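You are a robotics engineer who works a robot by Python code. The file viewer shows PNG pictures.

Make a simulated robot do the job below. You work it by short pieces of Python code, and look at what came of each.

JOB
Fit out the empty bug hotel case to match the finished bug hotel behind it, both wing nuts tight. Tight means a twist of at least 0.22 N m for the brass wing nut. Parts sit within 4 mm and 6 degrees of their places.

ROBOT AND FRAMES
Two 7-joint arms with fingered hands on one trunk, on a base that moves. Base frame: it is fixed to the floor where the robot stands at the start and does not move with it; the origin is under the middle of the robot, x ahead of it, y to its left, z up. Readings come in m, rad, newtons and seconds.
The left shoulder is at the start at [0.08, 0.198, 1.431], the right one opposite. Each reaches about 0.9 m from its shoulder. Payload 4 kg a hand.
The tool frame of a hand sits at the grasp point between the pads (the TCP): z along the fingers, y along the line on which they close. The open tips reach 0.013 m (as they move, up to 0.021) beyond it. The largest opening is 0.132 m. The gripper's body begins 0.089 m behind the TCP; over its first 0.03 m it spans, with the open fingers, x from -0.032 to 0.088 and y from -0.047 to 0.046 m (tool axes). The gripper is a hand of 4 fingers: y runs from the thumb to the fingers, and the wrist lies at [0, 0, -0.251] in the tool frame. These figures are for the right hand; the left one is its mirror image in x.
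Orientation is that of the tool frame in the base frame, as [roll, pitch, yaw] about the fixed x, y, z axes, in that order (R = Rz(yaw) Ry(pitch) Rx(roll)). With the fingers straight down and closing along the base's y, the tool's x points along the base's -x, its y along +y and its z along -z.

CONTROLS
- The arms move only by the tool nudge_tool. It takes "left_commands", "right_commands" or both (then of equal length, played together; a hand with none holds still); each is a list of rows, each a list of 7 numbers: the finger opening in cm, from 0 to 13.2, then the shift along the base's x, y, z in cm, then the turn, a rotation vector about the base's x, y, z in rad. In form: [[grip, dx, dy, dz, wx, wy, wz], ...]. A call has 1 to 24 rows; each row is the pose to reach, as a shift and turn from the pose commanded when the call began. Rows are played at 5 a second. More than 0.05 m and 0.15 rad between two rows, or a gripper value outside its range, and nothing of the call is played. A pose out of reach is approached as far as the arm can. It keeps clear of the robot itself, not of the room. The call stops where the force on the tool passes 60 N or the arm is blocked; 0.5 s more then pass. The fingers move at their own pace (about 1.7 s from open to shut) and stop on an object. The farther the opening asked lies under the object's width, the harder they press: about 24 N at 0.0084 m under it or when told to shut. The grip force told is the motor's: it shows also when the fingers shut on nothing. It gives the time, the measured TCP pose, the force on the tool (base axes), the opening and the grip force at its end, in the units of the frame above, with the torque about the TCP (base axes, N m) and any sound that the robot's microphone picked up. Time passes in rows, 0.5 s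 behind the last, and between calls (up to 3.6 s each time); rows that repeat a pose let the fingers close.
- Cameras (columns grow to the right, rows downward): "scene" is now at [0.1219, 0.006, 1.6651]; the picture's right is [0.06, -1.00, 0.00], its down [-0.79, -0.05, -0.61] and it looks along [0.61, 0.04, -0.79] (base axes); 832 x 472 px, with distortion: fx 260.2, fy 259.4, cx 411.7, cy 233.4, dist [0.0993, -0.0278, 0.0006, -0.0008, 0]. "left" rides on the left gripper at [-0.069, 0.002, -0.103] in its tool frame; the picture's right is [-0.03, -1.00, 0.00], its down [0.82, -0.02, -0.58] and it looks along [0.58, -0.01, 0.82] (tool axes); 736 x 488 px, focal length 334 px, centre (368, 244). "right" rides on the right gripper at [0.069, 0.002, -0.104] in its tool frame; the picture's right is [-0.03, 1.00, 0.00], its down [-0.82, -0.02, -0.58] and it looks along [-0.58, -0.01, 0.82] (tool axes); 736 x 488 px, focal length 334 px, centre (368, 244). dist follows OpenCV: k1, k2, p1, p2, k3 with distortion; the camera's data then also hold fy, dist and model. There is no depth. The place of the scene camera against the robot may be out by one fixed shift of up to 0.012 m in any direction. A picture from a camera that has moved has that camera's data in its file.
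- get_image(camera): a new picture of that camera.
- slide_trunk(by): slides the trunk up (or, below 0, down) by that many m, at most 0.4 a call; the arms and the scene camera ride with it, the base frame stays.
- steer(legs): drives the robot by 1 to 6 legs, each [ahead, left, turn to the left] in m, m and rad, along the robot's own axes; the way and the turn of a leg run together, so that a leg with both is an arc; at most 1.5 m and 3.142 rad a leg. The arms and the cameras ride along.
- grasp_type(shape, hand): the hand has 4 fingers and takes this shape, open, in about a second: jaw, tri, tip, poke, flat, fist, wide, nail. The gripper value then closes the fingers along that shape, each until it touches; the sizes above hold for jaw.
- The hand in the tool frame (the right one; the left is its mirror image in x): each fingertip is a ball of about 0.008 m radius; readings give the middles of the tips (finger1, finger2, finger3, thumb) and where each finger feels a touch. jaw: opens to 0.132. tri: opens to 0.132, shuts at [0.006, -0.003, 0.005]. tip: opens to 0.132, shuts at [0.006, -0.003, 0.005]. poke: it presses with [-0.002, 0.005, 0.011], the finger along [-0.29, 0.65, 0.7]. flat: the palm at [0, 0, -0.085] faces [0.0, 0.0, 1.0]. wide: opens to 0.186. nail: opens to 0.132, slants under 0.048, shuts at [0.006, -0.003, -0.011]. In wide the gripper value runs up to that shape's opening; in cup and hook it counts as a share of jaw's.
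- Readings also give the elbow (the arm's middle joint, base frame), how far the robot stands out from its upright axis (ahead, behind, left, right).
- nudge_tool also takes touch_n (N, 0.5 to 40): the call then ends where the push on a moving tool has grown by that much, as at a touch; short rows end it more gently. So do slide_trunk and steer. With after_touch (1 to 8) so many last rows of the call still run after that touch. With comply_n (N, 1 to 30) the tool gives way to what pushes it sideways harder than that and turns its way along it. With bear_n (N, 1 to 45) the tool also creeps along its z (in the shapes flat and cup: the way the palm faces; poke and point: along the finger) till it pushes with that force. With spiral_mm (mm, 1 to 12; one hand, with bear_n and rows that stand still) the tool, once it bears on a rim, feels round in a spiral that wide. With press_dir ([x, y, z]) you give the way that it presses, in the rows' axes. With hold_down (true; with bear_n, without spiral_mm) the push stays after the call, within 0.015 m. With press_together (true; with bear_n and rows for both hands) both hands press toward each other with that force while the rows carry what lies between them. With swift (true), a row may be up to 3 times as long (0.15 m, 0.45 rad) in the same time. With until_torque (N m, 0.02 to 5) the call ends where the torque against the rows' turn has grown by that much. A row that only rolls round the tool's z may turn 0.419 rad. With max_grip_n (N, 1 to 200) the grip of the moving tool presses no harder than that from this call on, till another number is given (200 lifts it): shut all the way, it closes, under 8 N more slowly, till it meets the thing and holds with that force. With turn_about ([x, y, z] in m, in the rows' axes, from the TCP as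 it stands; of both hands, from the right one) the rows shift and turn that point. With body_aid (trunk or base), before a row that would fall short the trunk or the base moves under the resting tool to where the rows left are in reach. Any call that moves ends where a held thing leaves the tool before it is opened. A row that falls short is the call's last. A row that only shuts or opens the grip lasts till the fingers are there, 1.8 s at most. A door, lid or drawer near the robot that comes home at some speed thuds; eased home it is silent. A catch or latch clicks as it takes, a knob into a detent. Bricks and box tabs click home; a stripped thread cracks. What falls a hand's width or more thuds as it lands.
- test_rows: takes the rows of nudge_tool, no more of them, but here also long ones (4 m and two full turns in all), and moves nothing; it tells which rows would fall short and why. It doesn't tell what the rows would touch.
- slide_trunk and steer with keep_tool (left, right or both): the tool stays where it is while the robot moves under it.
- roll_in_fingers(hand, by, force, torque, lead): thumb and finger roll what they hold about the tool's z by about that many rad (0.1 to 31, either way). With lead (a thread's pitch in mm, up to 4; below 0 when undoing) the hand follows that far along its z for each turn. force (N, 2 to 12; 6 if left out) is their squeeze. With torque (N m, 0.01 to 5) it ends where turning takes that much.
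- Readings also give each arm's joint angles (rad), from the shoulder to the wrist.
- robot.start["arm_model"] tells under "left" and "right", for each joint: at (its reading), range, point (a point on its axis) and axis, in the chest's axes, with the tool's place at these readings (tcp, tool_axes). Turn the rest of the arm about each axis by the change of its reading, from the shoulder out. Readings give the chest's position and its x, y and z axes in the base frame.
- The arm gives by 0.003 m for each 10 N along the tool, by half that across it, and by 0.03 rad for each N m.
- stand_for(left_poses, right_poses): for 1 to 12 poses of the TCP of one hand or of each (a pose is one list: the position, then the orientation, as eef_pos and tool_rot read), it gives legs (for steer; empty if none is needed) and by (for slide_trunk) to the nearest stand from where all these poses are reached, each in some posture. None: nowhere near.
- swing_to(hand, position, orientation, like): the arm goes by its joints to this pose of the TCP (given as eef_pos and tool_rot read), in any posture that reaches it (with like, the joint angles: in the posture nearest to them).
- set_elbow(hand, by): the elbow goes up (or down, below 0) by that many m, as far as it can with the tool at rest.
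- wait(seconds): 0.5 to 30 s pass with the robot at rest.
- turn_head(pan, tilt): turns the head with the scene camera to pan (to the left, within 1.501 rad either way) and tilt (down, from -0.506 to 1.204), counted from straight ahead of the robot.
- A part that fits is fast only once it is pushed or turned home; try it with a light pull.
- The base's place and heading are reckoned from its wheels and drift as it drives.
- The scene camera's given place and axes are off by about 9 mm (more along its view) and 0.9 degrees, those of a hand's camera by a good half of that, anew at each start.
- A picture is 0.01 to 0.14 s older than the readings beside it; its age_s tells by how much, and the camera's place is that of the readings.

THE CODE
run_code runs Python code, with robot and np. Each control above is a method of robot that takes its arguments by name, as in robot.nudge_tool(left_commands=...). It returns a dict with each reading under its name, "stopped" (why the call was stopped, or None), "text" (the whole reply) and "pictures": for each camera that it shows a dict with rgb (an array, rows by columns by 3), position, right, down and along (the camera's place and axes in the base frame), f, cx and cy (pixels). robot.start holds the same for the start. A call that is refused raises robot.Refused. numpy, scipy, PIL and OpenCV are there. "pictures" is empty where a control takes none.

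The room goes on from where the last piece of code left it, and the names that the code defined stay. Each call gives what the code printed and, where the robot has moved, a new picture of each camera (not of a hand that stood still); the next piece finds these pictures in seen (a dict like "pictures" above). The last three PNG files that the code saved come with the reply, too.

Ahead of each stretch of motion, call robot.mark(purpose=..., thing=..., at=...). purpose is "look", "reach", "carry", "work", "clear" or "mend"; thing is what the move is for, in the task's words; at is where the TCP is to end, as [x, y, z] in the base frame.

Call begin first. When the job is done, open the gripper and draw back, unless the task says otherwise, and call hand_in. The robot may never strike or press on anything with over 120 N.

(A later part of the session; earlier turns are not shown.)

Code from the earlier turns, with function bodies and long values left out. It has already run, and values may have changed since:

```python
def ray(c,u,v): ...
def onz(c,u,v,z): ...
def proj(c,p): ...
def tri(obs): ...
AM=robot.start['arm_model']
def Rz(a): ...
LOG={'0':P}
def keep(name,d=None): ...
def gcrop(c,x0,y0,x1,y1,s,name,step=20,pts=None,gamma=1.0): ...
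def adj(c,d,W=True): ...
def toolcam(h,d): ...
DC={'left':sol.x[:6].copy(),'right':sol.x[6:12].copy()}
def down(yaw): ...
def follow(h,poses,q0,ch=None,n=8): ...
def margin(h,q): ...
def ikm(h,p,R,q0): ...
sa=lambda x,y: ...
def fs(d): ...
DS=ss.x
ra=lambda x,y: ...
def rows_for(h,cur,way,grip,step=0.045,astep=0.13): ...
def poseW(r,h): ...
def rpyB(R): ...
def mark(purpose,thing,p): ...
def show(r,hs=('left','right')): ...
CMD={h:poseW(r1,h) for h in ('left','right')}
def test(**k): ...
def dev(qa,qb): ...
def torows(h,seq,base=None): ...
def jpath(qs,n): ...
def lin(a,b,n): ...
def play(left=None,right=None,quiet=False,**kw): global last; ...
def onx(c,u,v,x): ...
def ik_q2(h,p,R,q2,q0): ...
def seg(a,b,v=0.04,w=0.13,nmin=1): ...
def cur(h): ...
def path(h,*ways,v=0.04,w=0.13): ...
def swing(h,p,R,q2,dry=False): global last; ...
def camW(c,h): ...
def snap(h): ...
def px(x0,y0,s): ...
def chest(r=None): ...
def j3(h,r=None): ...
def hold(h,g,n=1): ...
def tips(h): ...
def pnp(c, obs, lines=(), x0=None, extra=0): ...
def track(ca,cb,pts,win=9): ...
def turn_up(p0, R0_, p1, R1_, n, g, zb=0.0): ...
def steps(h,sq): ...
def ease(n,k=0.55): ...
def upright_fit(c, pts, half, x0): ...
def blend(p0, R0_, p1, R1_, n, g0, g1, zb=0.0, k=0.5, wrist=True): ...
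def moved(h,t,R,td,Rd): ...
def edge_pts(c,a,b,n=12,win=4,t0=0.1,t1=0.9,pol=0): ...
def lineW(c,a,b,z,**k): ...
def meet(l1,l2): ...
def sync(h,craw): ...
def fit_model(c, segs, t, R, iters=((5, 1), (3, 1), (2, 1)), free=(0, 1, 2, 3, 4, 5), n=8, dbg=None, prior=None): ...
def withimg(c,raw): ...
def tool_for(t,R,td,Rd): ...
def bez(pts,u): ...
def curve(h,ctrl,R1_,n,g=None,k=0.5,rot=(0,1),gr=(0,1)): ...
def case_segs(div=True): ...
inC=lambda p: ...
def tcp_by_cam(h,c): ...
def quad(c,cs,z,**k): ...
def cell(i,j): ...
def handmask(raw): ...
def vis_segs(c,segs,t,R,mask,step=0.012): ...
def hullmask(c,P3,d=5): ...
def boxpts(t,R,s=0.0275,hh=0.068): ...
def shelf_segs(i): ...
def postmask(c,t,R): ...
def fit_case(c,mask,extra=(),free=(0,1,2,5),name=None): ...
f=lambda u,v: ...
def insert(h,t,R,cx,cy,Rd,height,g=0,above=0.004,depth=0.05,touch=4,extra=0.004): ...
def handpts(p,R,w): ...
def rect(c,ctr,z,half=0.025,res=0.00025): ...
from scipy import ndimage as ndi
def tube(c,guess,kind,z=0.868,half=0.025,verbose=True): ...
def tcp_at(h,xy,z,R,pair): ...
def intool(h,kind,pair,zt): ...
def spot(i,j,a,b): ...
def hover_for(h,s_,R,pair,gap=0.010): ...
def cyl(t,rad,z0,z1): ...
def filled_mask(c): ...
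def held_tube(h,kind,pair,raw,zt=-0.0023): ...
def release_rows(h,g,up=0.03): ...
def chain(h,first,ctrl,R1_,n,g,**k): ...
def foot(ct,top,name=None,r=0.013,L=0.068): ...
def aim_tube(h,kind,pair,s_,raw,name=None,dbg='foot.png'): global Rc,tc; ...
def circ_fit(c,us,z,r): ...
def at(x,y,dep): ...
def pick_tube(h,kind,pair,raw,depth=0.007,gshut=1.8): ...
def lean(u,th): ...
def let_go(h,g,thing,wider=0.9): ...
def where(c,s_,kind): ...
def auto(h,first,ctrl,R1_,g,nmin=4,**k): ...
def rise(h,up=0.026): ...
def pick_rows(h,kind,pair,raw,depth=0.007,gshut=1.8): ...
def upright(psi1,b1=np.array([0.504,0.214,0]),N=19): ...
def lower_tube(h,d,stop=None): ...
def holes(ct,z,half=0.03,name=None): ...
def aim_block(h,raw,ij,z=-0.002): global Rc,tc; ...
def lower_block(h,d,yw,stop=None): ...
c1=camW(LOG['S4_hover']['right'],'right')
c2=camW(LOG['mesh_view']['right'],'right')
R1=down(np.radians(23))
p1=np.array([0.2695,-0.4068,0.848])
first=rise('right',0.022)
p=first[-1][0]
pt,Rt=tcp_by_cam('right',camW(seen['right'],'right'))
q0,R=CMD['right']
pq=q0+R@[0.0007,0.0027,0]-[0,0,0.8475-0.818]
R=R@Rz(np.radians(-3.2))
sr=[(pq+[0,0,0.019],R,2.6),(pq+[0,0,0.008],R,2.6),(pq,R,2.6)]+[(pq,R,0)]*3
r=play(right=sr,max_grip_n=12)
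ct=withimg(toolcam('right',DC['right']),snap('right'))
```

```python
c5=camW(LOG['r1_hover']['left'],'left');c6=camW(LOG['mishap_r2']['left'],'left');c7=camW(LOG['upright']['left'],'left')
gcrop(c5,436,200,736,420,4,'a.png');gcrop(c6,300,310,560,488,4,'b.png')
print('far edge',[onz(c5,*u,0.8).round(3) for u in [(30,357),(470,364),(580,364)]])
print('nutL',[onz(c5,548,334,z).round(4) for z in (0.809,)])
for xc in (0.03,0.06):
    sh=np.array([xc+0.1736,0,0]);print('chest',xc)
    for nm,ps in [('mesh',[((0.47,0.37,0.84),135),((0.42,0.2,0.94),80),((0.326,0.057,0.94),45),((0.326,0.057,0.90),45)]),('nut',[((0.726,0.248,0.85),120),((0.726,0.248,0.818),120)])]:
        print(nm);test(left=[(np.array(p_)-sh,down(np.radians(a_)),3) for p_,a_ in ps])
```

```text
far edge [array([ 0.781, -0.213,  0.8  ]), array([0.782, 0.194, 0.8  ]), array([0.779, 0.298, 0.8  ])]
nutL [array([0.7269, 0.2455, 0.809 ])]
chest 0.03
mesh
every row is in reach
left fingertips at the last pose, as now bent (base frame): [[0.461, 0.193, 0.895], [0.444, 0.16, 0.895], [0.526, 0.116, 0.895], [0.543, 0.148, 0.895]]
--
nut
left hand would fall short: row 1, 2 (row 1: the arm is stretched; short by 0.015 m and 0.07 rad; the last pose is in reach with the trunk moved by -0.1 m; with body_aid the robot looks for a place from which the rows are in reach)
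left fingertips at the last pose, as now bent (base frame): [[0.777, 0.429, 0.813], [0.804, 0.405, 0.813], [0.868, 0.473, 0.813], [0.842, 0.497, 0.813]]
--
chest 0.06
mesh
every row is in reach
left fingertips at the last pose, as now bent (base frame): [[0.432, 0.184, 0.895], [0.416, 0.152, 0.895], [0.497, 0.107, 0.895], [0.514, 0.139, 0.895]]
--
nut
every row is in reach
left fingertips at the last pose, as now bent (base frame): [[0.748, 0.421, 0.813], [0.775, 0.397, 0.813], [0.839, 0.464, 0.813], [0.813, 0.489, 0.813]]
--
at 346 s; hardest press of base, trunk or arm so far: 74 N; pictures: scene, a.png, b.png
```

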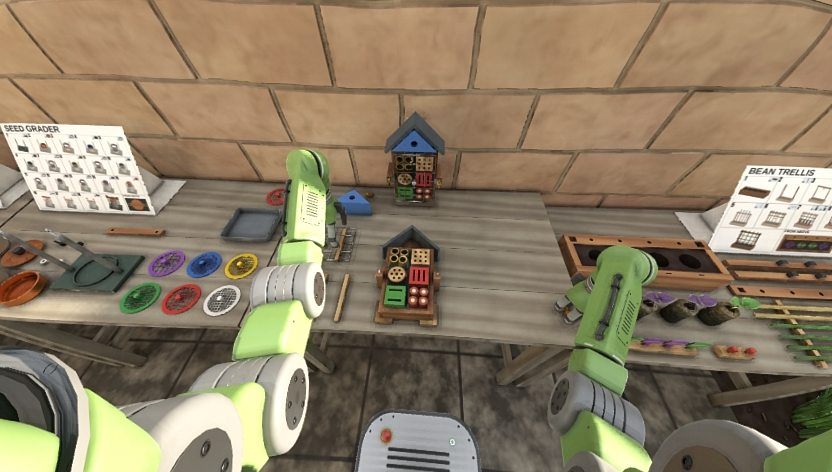

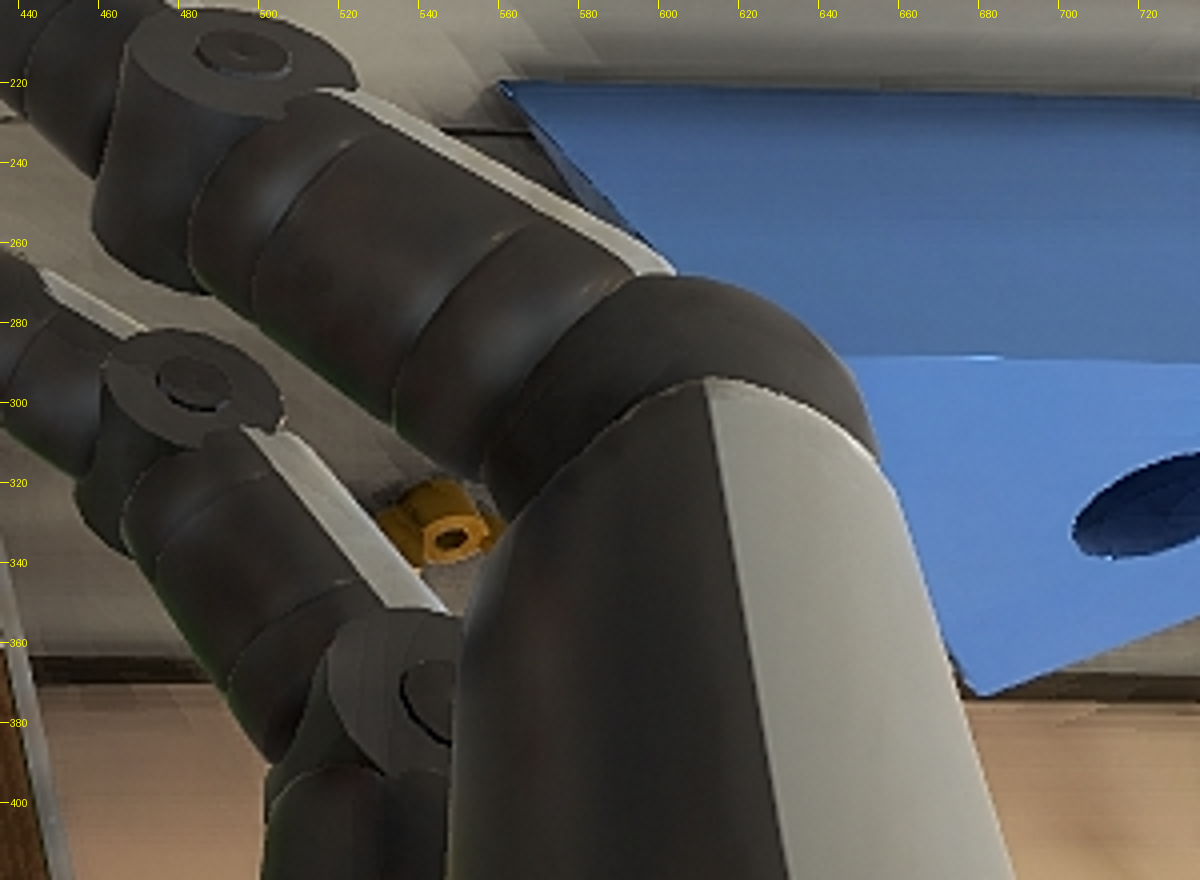

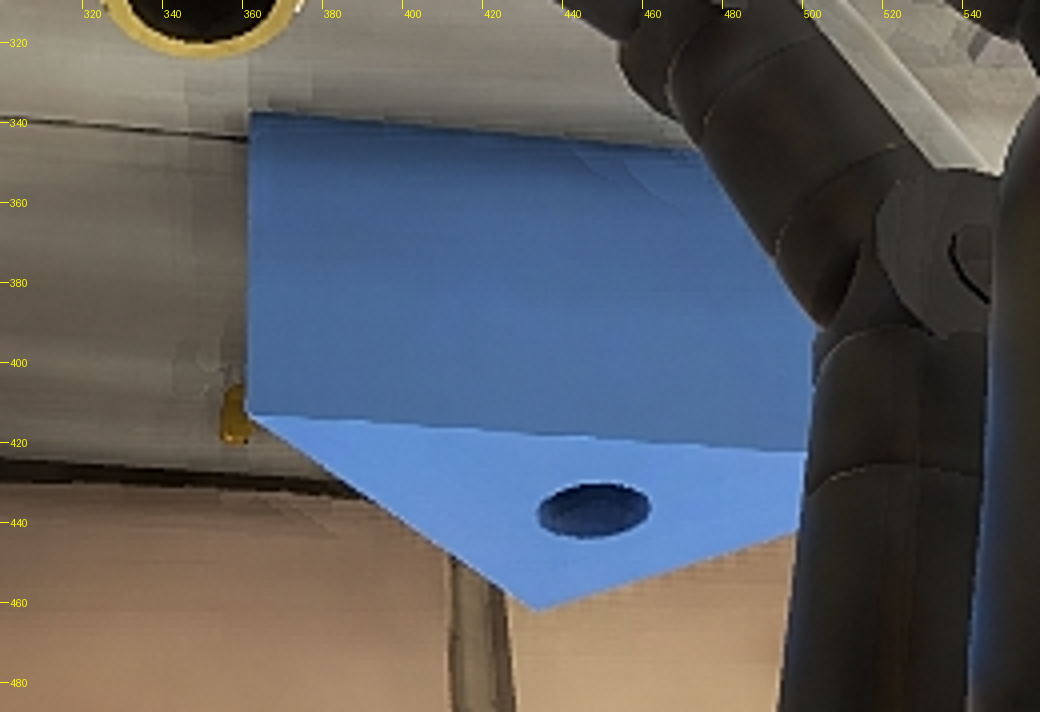

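```python
sa=adj(LOG['T4_hover']['scene'],DS);sb=adj(LOG['nutR']['scene'],DS)
Y,Zz=np.meshgrid(np.r_[np.linspace(0.45,1.1,130),np.linspace(-0.9,-0.35,110)],np.linspace(1.15,1.5,70));Y=Y.ravel();Zz=Zz.ravel()
def samp(c,P):
    uv=proj(c,P);g=c['rgb'].astype(float).mean(2);g=ndi.gaussian_filter(g,0.8)-ndi.gaussian_filter(g,6);return ndi.map_coordinates(g,[uv[:,1],uv[:,0]],order=1)
for x in np.arange(0.76,0.86,0.01):
    P=np.c_[np.full(Y.size,x),Y,Zz];print(round(x,2),np.corrcoef(samp(sa,P),samp(sb,P))[0,1].round(3),end='; ')
print();b0_=onz(c6,362,337.5,0.8);print(b0_,onz(c5,560,219.5,0.8),onx(c6,361.3,412.5,b0_[0]))
for z in (0.86,0.864,0.868): print(z,onz(c6,361.3,412.5,z),onz(c6,434,461.5,z),onz(c5,681,373,z),onz(c6,448,437,z))
print(AM['left']['point'],AM['left']['tcp'])
```

```text
0.76 0.462; 0.77 0.54; 0.78 0.642; 0.79 0.661; 0.8 0.693; 0.81 0.643; 0.82 0.601; 0.83 0.521; 0.84 0.43; 0.85 0.379; 
[0.6207 0.2217 0.8   ] [0.6225 0.2219 0.8   ] [0.6207 0.2219 0.8667]
0.86 [0.6332 0.2234 0.86  ] [0.7073 0.2992 0.86  ] [0.7037 0.3044 0.86  ] [0.6614 0.299  0.86  ]
0.864 [0.6258 0.2225 0.864 ] [0.6977 0.296  0.864 ] [0.6979 0.2979 0.864 ] [0.6531 0.2958 0.864 ]
0.868 [0.6183 0.2216 0.868 ] [0.688  0.2928 0.868 ] [0.6921 0.2914 0.868 ] [0.6448 0.2926 0.868 ]
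[[0.0783, 0.1971, 0.1003], [0.0784, 0.1972, 0.0003], [-0.0237, 0.1782, -0.1317], [0.094, 0.2001, -0.2549], [0.1959, 0.2191, -0.2454], [0.3801, 0.2534, -0.1562], [0.3801, 0.2534, -0.2262]] [0.3804, 0.2534, -0.4075]
at 346 s; hardest press of base, trunk or arm so far: 74 N; pictures: none, as the robot has not moved
```

```python
ca=camW(LOG['S4_hover']['left'],'left');cb=camW(LOG['S2_hover']['right'],'right');cc_=camW(LOG['B']['left'],'left')
def plane(c,u1,u2):
    o,d1=ray(c,*u1);_,d2=ray(c,*u2);n=np.cross(d1,d2);n/=np.linalg.norm(n);return n,n@o
for nm,A,Bq in [('dark panel, left edge',((351,240),(336,487)),((124,75),(0,108))),('dark panel, right edge',((402,242),(432,487)),((162,138),(0,240)))]:
    n1,k1=plane(ca,*A);n2,k2=plane(cb,*Bq)
    print(nm,[np.linalg.solve(np.array([n1,n2,[0,0,1]]),[k1,k2,z]).round(3) for z in (0.3,0.6,0.8)])
gcrop(LOG['nutR']['scene'],220,300,640,472,3,'a.png',gamma=0.55)
```

```text
dark panel, left edge [array([-0.259,  0.074,  0.3  ]), array([-0.321,  0.075,  0.6  ]), array([-0.362,  0.076,  0.8  ])]
dark panel, right edge [array([-0.375, -0.096,  0.3  ]), array([-0.279, -0.075,  0.6  ]), array([-0.215, -0.06 ,  0.8  ])]
at 346 s; hardest press of base, trunk or arm so far: 74 N; pictures: a.png
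```

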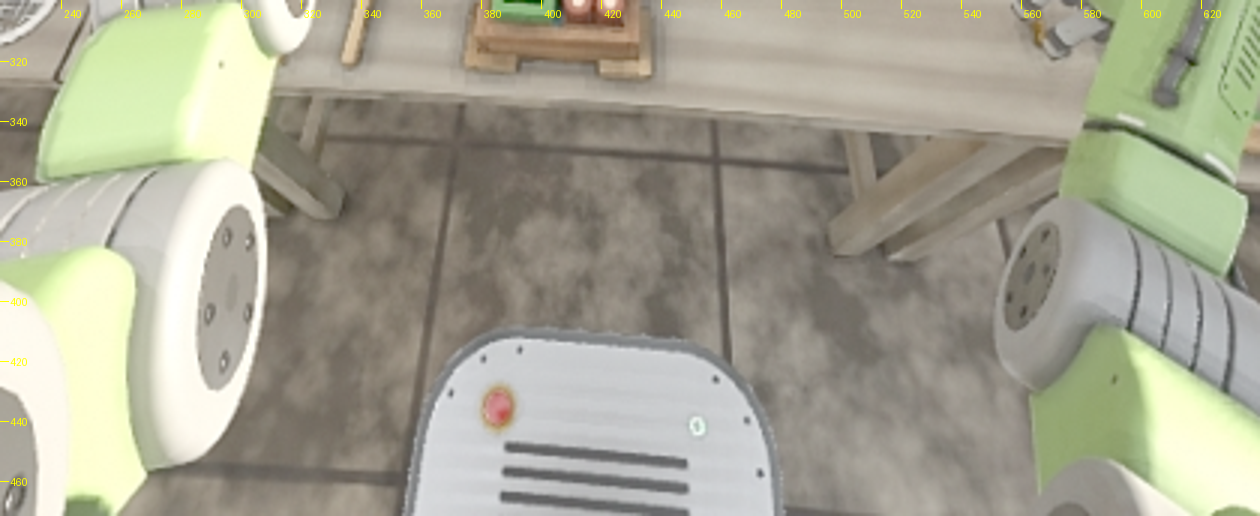

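```python
ma=camW(LOG['mesh_view']['left'],'left');mb=camW(LOG['log_hover']['left'],'left');mc=camW(LOG['upright']['left'],'left')
gcrop(ma,230,0,670,110,3,'a.png');gcrop(mb,230,100,340,260,6,'b.png',step=10);gcrop(c6,590,0,736,270,4,'c.png')
```

```text
at 346 s; hardest press of base, trunk or arm so far: 74 N; pictures: a.png, b.png, c.png
```

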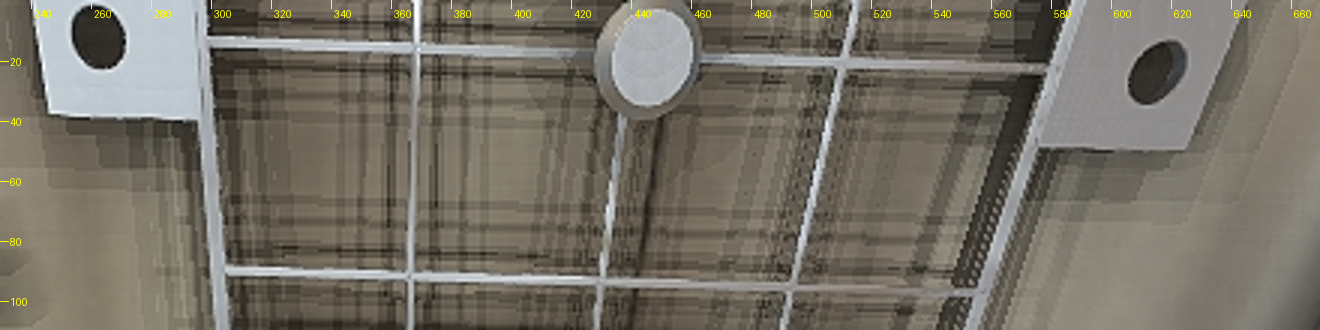

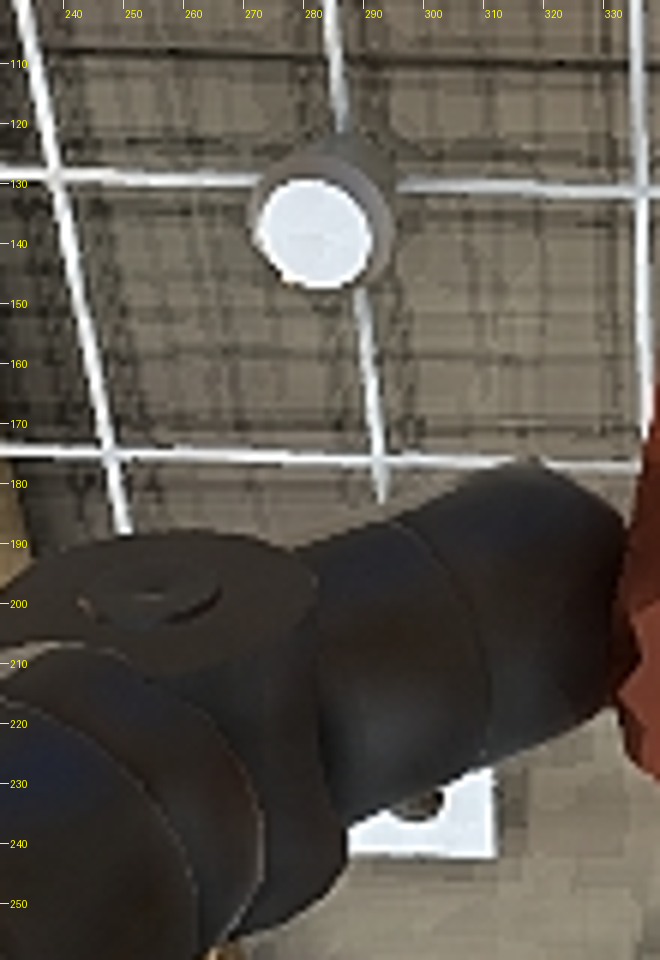

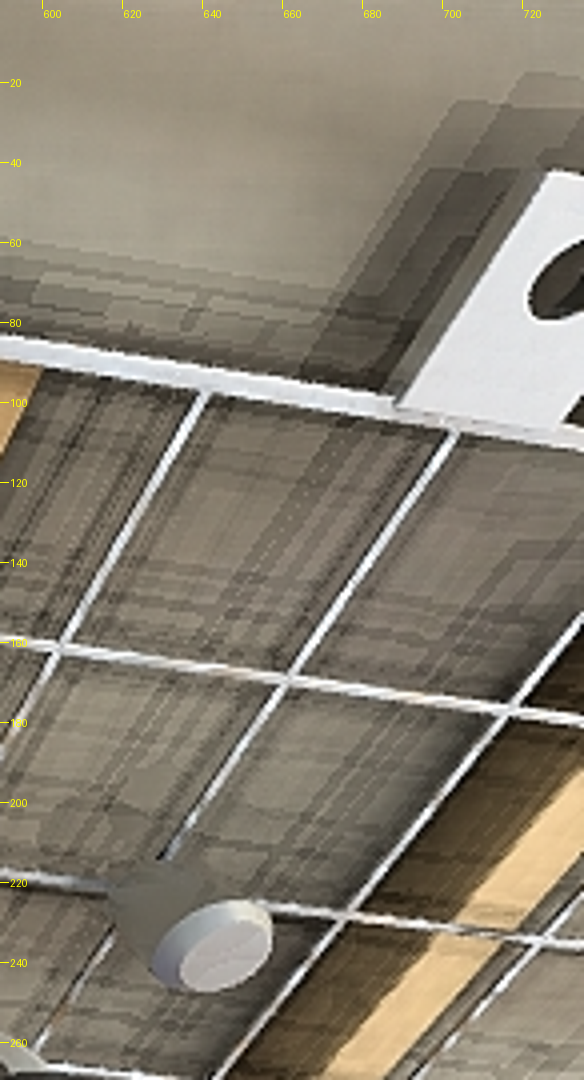

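```python
kt,e=tri([(ma,447,18.5),(mb,281.7,138.5),(c6,646,239)]);print('knob top',kt,e)
kb,e=tri([(ma,439,18),(mb,286.5,130),(c6,622,221)]);print('mesh centre',kb,e)
for nm,o in [('x-1',[(ma,368,15.5),(mb,292.7,176.3),(c6,661.5,169.5)])]: print(nm,tri(o))
z=kb[2]+0.0005;h1,h2=onz(ma,262.3,11.5,z),onz(ma,615.3,23.5,z);print(h1,h2,np.linalg.norm(h1-h2),np.degrees(np.arctan2(*(h2-h1)[1::-1])))
print('hole d',np.linalg.norm(onz(ma,253.3,11.5,z)-onz(ma,271.3,11.5,z)),'top d',np.linalg.norm(onz(ma,433.7,18.5,kt[2])-onz(ma,460.5,18.5,kt[2])),'rim d',np.linalg.norm(onz(ma,428,18.5,kt[2]-.003)-onz(ma,463.5,18.5,kt[2]-.003)))
print([onz(ma,*u,z).round(4) for u in [(309,203),(520,207),(246,37),(296,39)]])
gcrop(ma,400,0,480,60,10,'a.png',step=10);gcrop(LOG['upright']['left'],0,230,100,330,8,'b.png',step=10)
```

```text
knob top [0.4711 0.3668 0.8346] [0.9, 0.7, 0.7]
mesh centre [0.4711 0.3668 0.8143] [1.1, 1.5, 0.6]
x-1 (array([0.4361, 0.3665, 0.8162]), [0.8, 0.6, 0.7])
[0.385  0.3659 0.8148] [0.5586 0.366  0.8148] 0.17358852049056545 0.01774936670388167
hole d 0.00876171457024729 top d 0.011827816396170551 rim d 0.015932244425036535
[array([0.4   , 0.2612, 0.8148]), array([0.5417, 0.2624, 0.8148]), array([0.3751, 0.3551, 0.8148]), array([0.4003, 0.3549, 0.8148])]
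at 346 s; hardest press of base, trunk or arm so far: 74 N; pictures: a.png, b.png
```

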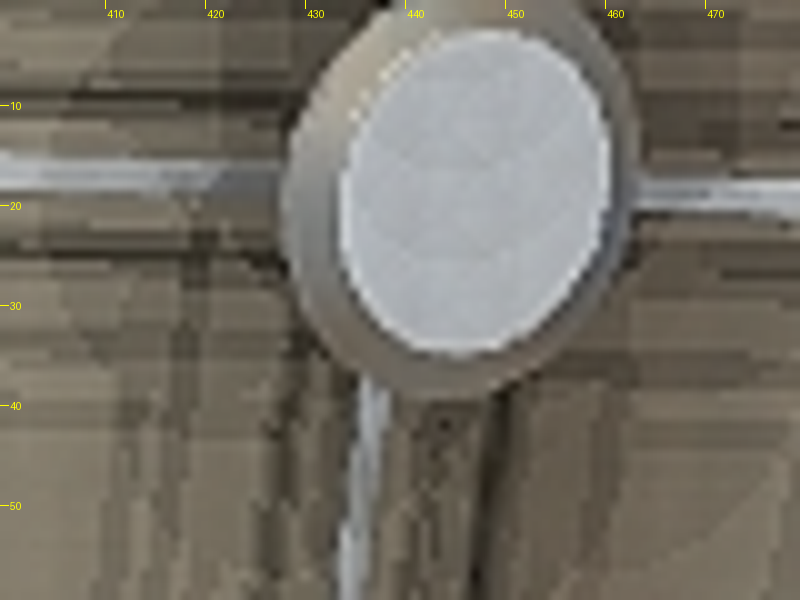

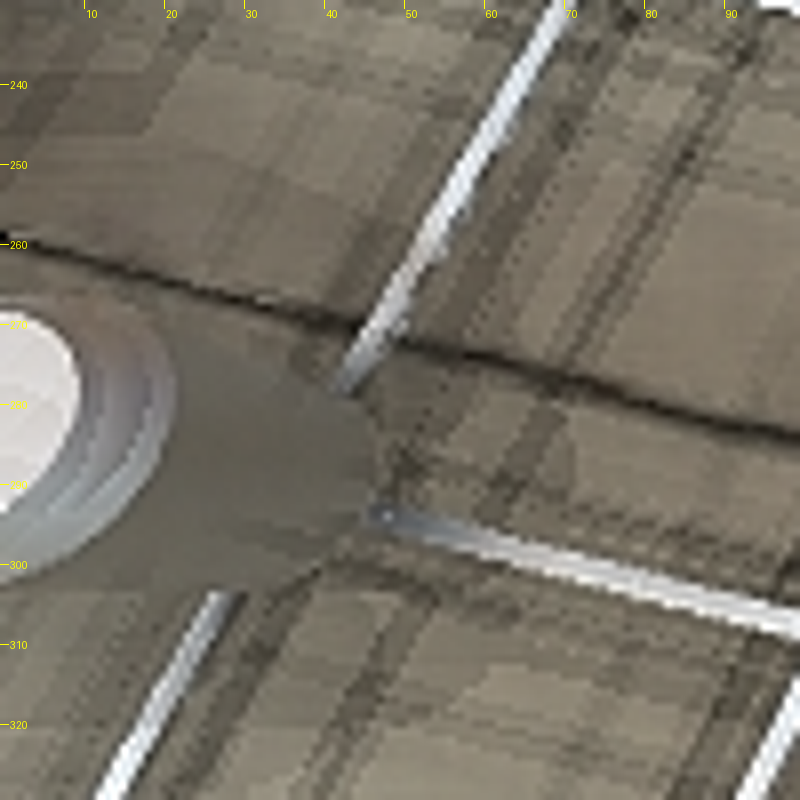

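```python
Rl=down(np.radians(90));pl=tcp_at('left',(0.4713,0.3662),0.860,Rl,'cam');p0=CMD['left'][0]
sl=auto('left',[],[p0+[0.02,0.035,0],pl+[0,0,0.025],pl],Rl,3.2,nmin=8)
q0=CMD['right'][0];pw=np.array([0.32,-0.25,0.925]);sr=auto('right',[],[q0+[0,0,0.05],q0+[0.03,0.05,0.10],pw],down(np.radians(105)),0.0,rot=(0.1,1),k=0.3)
print(len(sl),len(sr));test(left=sl+[(pl-[0,0,0.03],Rl,3.2)])
mark('reach','mesh',pl);r=play(left=sl,right=sr);print(j3('right'))
```

```text
8 14
every row is in reach
left fingertips at the last pose, as now bent (base frame): [[0.695, 0.536, 0.825], [0.706, 0.502, 0.825], [0.795, 0.529, 0.825], [0.785, 0.563, 0.825]]
--
  left off mm [-0.7 -1.2 -0.6] mrad [-2.  -0.6  0.8]
  right off mm [-1.   0.6 -1.9] mrad [-7.9 -1.5 -4. ]
t 350.0 stopped: None chest [-0.1718  0.0023  1.3344]
  left [0.4706 0.347  0.8594] z [ 0.001 -0.002 -1.   ] y [-1.    -0.001 -0.001] w 0.0311 gf 0.1 F [ 0.3  0.5 -0.1] T [-0.02 -0.02 -0.06] q [ 0.26  0.75  0.28  0.51  2.55  1.87 -0.85]
  right [ 0.319  -0.2494  0.9231] z [ 0.001 -0.008 -1.   ] y [-0.967 -0.255  0.001] w 0.0 gf 8.1 F [-0.8 -0.2 -0.5] T [ 0.04 -0.    0.  ] q [ 0.12 -0.13  0.95  1.19  1.12 -2.67 -2.4 ]
  > right_touch: [[0.0189, 0.0036, 0.0039], [-0.0157, 0.0002, 0.0038], [-0.0161, -0.0035, 0.0033], [0.0182, 0.0001, 0.0051]]
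  > left joints allow a turn about the tool's z of: [2.269, -3.84]
  > right joints allow a turn about the tool's z of: [5.76, -0.698]
  > hardest press of base, trunk or arm so far: 74 N
  > stops so far: 2
[ 0.0569 -0.1953 -0.1663]
at 350 s; hardest press of base, trunk or arm so far: 74 N; pictures: scene, right, left
```

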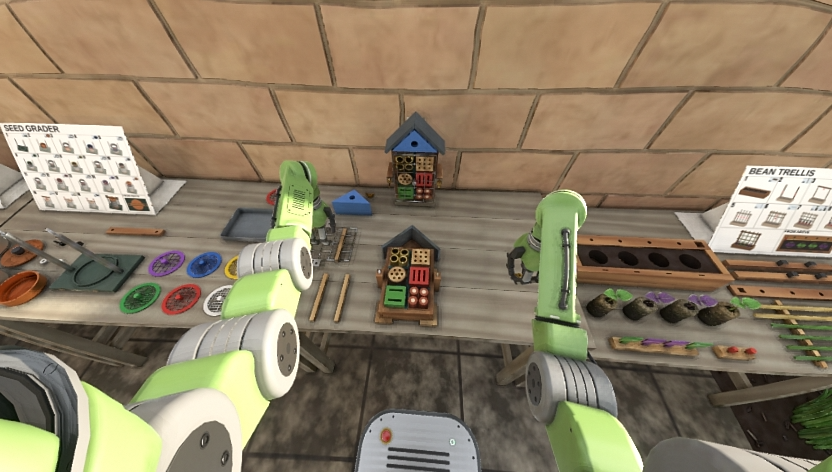

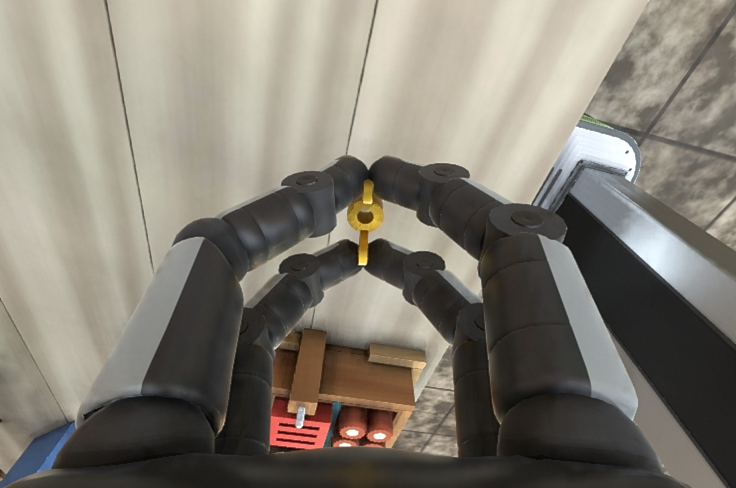

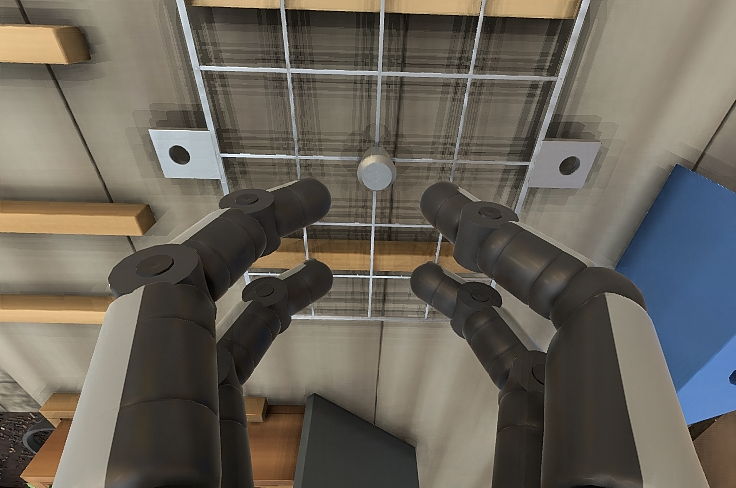

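```python
keep('knob_hover');ct=withimg(toolcam('left',DC['left']),seen['left'])
def blob(c,u,v,w=14,dark=True,th=0.5):
    x0,y0=int(u)-w,int(v)-w;g=c['rgb'][y0:y0+2*w+1,x0:x0+2*w+1].astype(float).mean(2);g=ndi.zoom(g,4,order=1,grid_mode=True,mode='nearest');ctr=g.shape[0]//2
    lo=np.median(g[ctr-6:ctr+6,ctr-6:ctr+6]);hi=np.percentile(g,80 if dark else 20);m=(g<lo+(hi-lo)*th) if dark else (g>lo+(hi-lo)*th)
    lab,_=ndi.label(m);k=ndi.binary_fill_holes(lab==lab[ctr,ctr]);cy,cx=ndi.center_of_mass(k);return x0+(cx+.5)/4-.5,y0+(cy+.5)/4-.5
a,b=blob(ct,179,154),blob(ct,569,166);print(a,b)
for z in (0.041,0.043,0.045):
    A,B=onz(ct,*a,z),onz(ct,*b,z);print(z,(A+B)/2*1000,np.linalg.norm(A-B),np.degrees(np.arctan2(*(A-B)[:2])),onz(ct,376.5,176.5,z-0.0185)*1000)
gcrop(ct,345,135,410,205,10,'a.png',step=10)
```

```text
(np.float64(178.97533270950302), np.float64(154.53828758577666)) (np.float64(568.994626881955), np.float64(165.23797185249836))
0.041 [-19.5429  -0.9497  41.    ] 0.16971543734829234 0.0703652727226803 [-20.0204  -0.968   22.5   ]
0.043 [-18.7685  -1.0176  43.    ] 0.17215049655052309 0.07036527272268256 [-19.1354  -1.0465  24.5   ]
0.045 [-17.9942  -1.0855  45.    ] 0.17458555575275383 0.07036527272268021 [-18.2505  -1.125   26.5   ]
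at 350 s; hardest press of base, trunk or arm so far: 74 N; pictures: a.png
```

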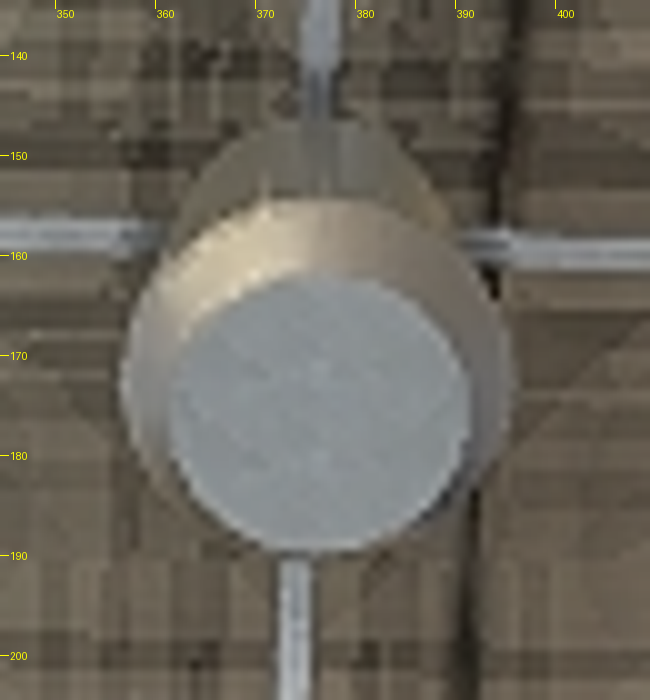

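```python
p0,R=CMD['left'];p=p0+R@[-0.0009,-0.001,0]-[0,0,0.0282]
sl=[(p+[0,0,0.018],R,3.2),(p+[0,0,0.007],R,3.2),(p,R,3.2)]+[(p,R,0.0)]*3
mark('reach','mesh',p);r=play(left=sl,max_grip_n=15);print(r['left_fingertips'])
```

```text
left off mm [-0.5 -1.1  0.8] mrad [-2.  -0.6  2.8]
t 353.3 stopped: None chest [-0.1717  0.0024  1.3344]
  left [0.4718 0.348  0.8326] z [ 0.001 -0.002 -1.   ] y [-1.    -0.003 -0.001] w 0.007 gf 15.0 F [-0.2  1.2 -0.1] T [ 0.   -0.02 -0.01] q [ 0.26  0.83  0.16  0.46  2.61  1.74 -0.79]
  > left_mean force: [0.08, -0.01, 0.47]
  > left_touch: [[-0.0177, 0.0092, 0.0041], -, -, [-0.0192, -0.0058, 0.004]]
  > right_mean force: [0.07, 0.26, -0.2]
  > right_touch: [[0.0193, 0.0049, 0.0039], [-0.017, 0.0, 0.0045], [-0.0164, -0.0032, 0.0037], [0.0171, 0.0007, 0.005]]
  > left joints allow a turn about the tool's z of: [2.269, -3.665]
  > hardest press of base, trunk or arm so far: 74 N
  > stops so far: 2
[[-0.0184, 0.0133, 0.0038], [0.0184, 0.0047, 0.0039], [0.0181, -0.0048, 0.0048], [-0.0182, -0.0108, 0.0042]]
at 353 s; hardest press of base, trunk or arm so far: 74 N; pictures: scene, left
```

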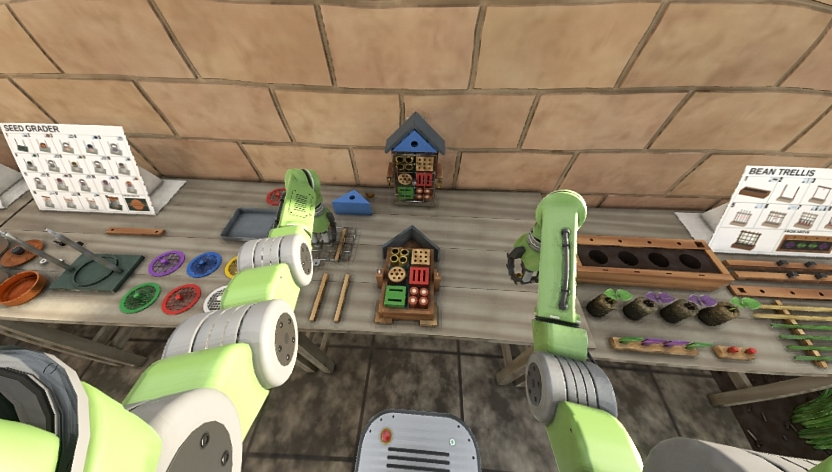

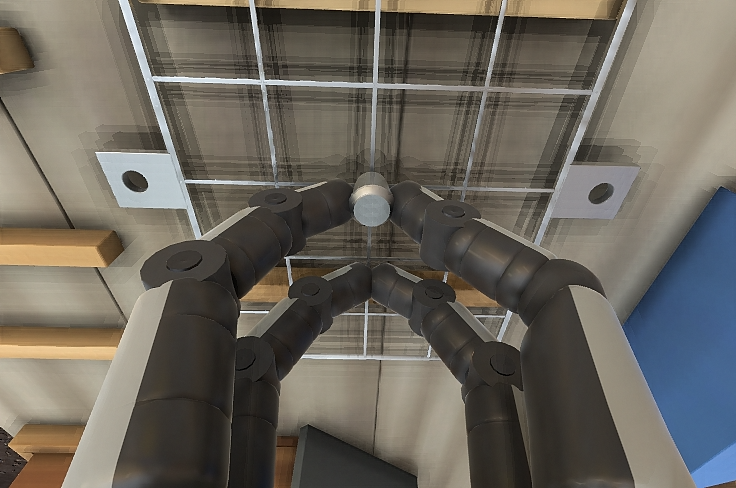

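```python
Rl=down(np.radians(0.2));pl=tcp_at('left',(0.326,0.0565),0.922,Rl,'cam');p0,R=CMD['left']
first=[(p0+[0,0,0.006],R,0.0),(p0+[0,0,0.018],R,0.0)];p=first[-1][0]
sl=auto('left',first,[p+[-0.005,-0.005,0.07],p+[-0.04,-0.04,0.10],pl+[0.04,0.08,0.025],pl+[0,0,0.012],pl],Rl,0.0,nmin=20,rot=(0.1,0.92),k=0.4)
for s_ in sl: print((s_[0]+s_[1]@[-0.018,0,0.019]).round(3),end=' ')
test(left=sl)
```

```text
[0.472 0.367 0.819] [0.472 0.367 0.831] [0.471 0.366 0.841] [0.47  0.364 0.851] [0.467 0.361 0.861] [0.464 0.355 0.872] [0.46  0.347 0.883] [0.453 0.334 0.893] [0.444 0.315 0.902] [0.432 0.291 0.91 ] [0.417 0.261 0.915] [0.402 0.227 0.919] [0.386 0.193 0.92 ] [0.371 0.16  0.92 ] [0.358 0.13  0.918] [0.347 0.106 0.916] [0.339 0.087 0.914] [0.334 0.074 0.911] [0.33  0.065 0.909] [0.328 0.06  0.907] [0.326 0.057 0.905] [0.326 0.056 0.903] every row is in reach
left fingertips at the last pose, as now bent (base frame): [[0.685, 0.225, 0.918], [0.653, 0.206, 0.918], [0.656, 0.196, 0.918], [0.692, 0.201, 0.918]]
--
at 353 s; hardest press of base, trunk or arm so far: 74 N; pictures: scene
```

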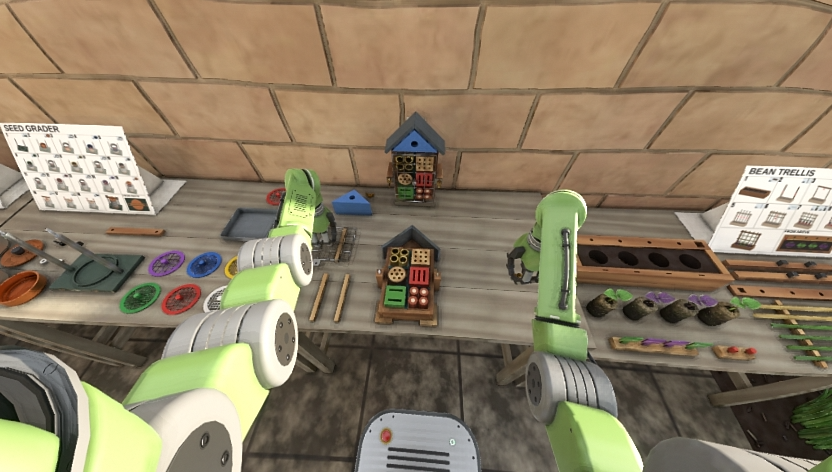

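```python
SL=sl;mark('carry','mesh',pl-[0,0,0.024]);r=play(left=SL[:5])
def mesh_pose(raw,a0=(134,181),b0=(600,193)):
    ct=withimg(toolcam('left',DC['left']),raw);a,b=blob(ct,*a0,w=18),blob(ct,*b0,w=18);print(np.round(a,1),np.round(b,1));return ct,a,b
try: mesh_pose(snap('left'))
except Exception as ex: print(ex)
```

```text
left off mm [-0.5 -1.8 -0.5] mrad [-2.  -0.6  0.8]
t 355.4 stopped: None chest [-0.1719  0.0022  1.3344]
  left [0.4663 0.341  0.88  ] z [ 0.001 -0.002 -1.   ] y [-1.    -0.001 -0.001] w 0.007 gf 15.0 F [-0.4 -0.8 -0.5] T [-0.    0.02  0.  ] q [ 0.26  0.67  0.39  0.56  2.49  1.99 -0.9 ]
  > left_touch: [[-0.0197, 0.0083, 0.0048], -, -, [-0.0189, -0.0065, 0.0042]]
  > right_touch: [[0.0191, 0.0046, 0.0047], [-0.0167, 0.001, 0.0038], [-0.0162, -0.0027, 0.0041], [0.0187, 0.0004, 0.0051]]
  > left joints allow a turn about the tool's z of: [2.094, -3.84]
  > hardest press of base, trunk or arm so far: 74 N
  > stops so far: 2
[134.3 181. ] [600.7 193. ]
at 355 s; hardest press of base, trunk or arm so far: 74 N; pictures: scene, left
```

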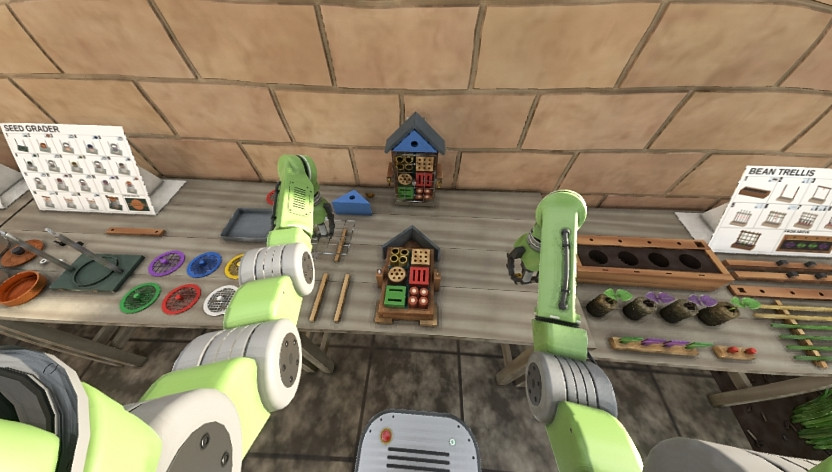

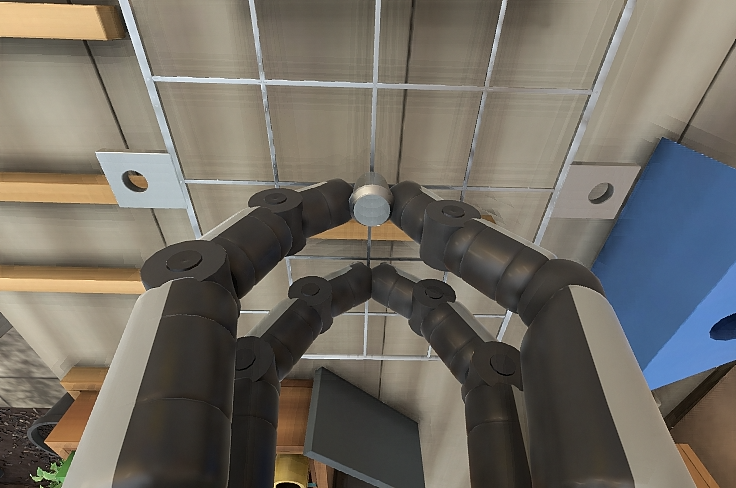

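```python
r=play(left=SL[5:]);raw=snap('left')
gcrop(raw,70,110,220,240,6,'a.png',step=10);gcrop(raw,520,120,670,250,6,'b.png',step=10)
```

```text
left off mm [-0.7 -1.6 -0.1] mrad [ 1.6 -1.  -0.9]
t 359.2 stopped: None chest [-0.1737  0.0016  1.3353]
  left [0.3073 0.0549 0.9219] z [ 0.001  0.002 -1.   ] y [-0.003  1.     0.002] w 0.007 gf 15.0 F [-0.   0.9 -0.1] T [ 0.02  0.   -0.02] q [-0.34 -0.24  1.26  0.85  2.23  2.4  -2.13]
  > left_touch: [[-0.0198, 0.0082, 0.0049], -, -, [-0.0195, -0.0064, 0.0043]]
  > right_touch: [[0.0191, 0.0037, 0.0036], [-0.017, 0.0015, 0.0039], [-0.0157, -0.0025, 0.0033], [0.018, -0.0002, 0.0055]]
  > left joints allow a turn about the tool's z of: [1.047, -5.411]
  > hardest press of base, trunk or arm so far: 74 N
  > stops so far: 2
at 359 s; hardest press of base, trunk or arm so far: 74 N; pictures: scene, left, a.png, b.png
```

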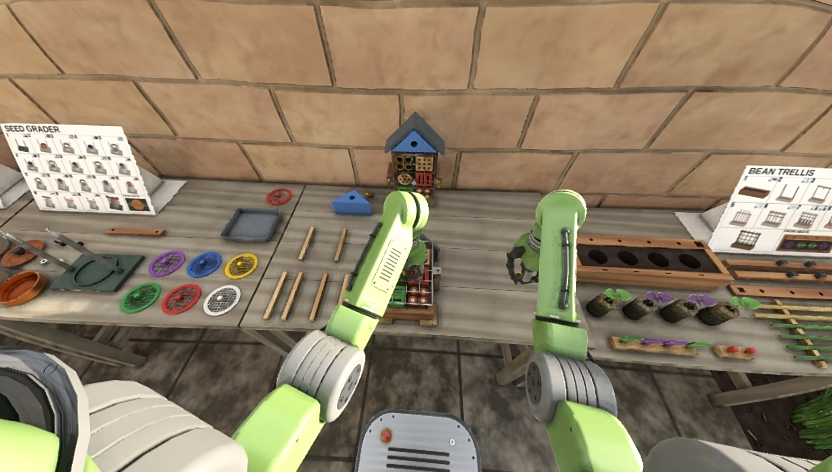

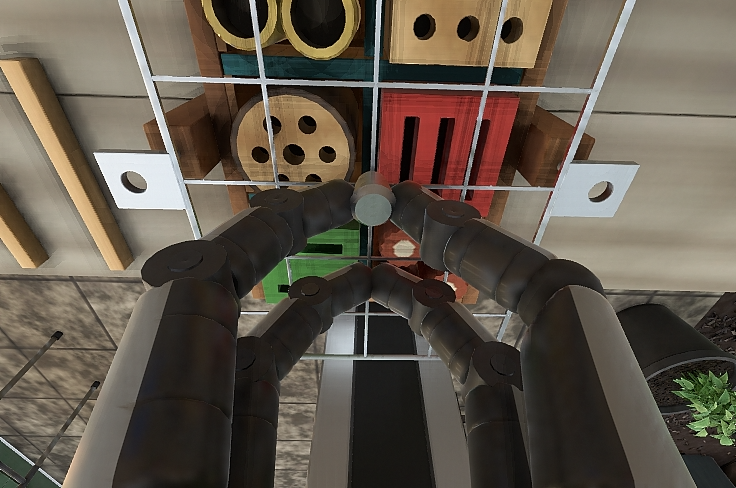

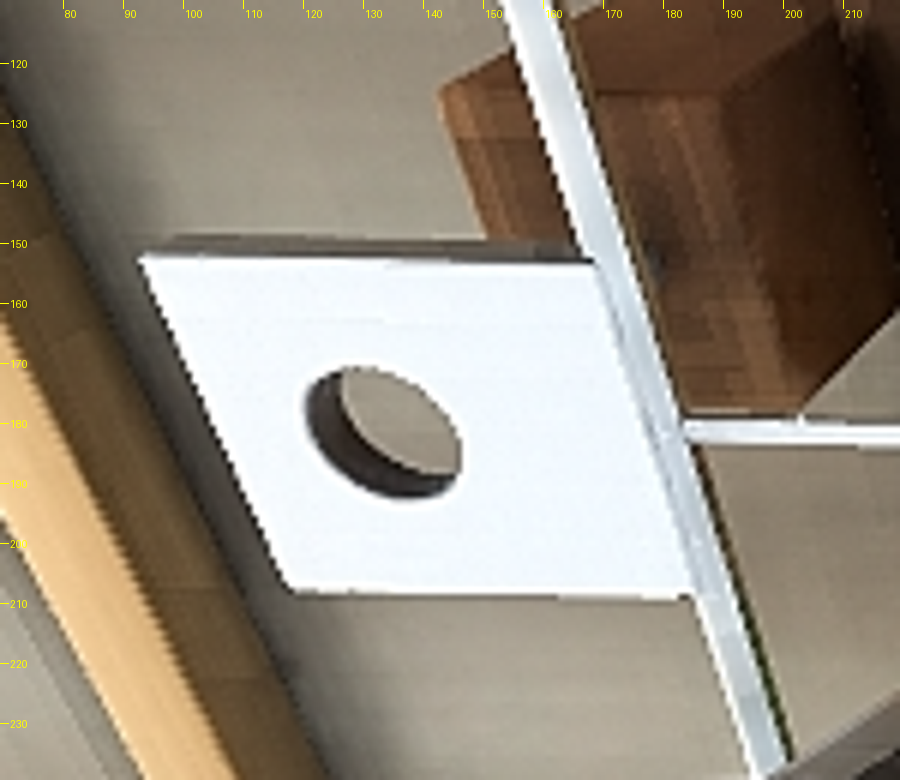

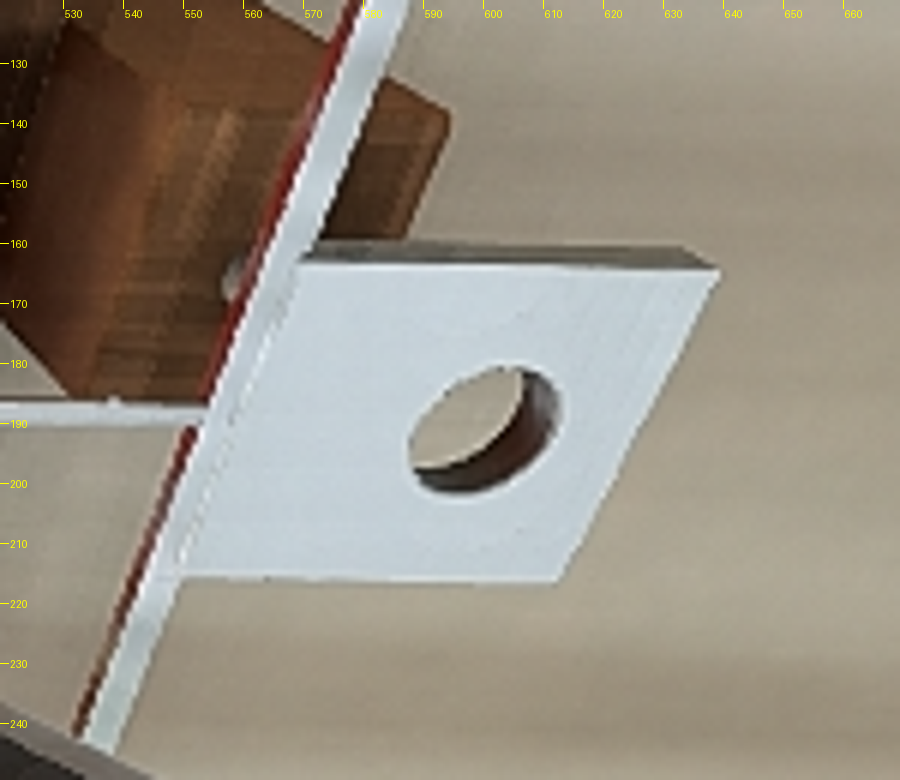

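```python
keep('mesh_hover');c=camW(raw,'left');cl=camW(LOG['B']['right'],'right');cl2=camW(LOG['log_hover']['right'],'right')
gcrop(cl,310,10,395,95,10,'a.png',step=10)
zp=0.879
for nm,u in [('L outer far',(142.5,124.5)),('L inner far',(189.5,125)),('L inner near',(203,178)),('R outer far',(594.5,138.5)),('R inner near',(531,185.5)),('R stud base in',(556.5,166))]: print(nm,onz(c,*u,zp).round(4))
for z in (0.905,0.906,0.907):
    A,B=onz(c,133.3,181.5,z),onz(c,600.2,191.0,z);print(z,A,B,np.linalg.norm(A-B),(A+B)/2)
print('knob top',onz(c,372.5,209,0.9245))
gcrop(c,335,160,410,240,10,'b.png',step=10)
```

```text
L outer far [0.3366 0.1502 0.879 ]
L inner far [0.337  0.1308 0.879 ]
L inner near [0.3134 0.1312 0.879 ]
R outer far [ 0.3369 -0.0385  0.879 ]
R inner near [ 0.3146 -0.0186  0.879 ]
R stud base in [ 0.3243 -0.0269  0.879 ]
0.905 [0.3233 0.144  0.905 ] [ 0.3251 -0.0312  0.905 ] 0.17525994053205948 [0.3242 0.0564 0.905 ]
0.906 [0.3237 0.1433 0.906 ] [ 0.3256 -0.0304  0.906 ] 0.1737305815990314 [0.3247 0.0564 0.906 ]
0.907 [0.3242 0.1425 0.907 ] [ 0.3261 -0.0296  0.907 ] 0.1722012226660033 [0.3252 0.0564 0.907 ]
knob top [0.3255 0.055  0.9245]
at 359 s; hardest press of base, trunk or arm so far: 74 N; pictures: a.png, b.png
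```

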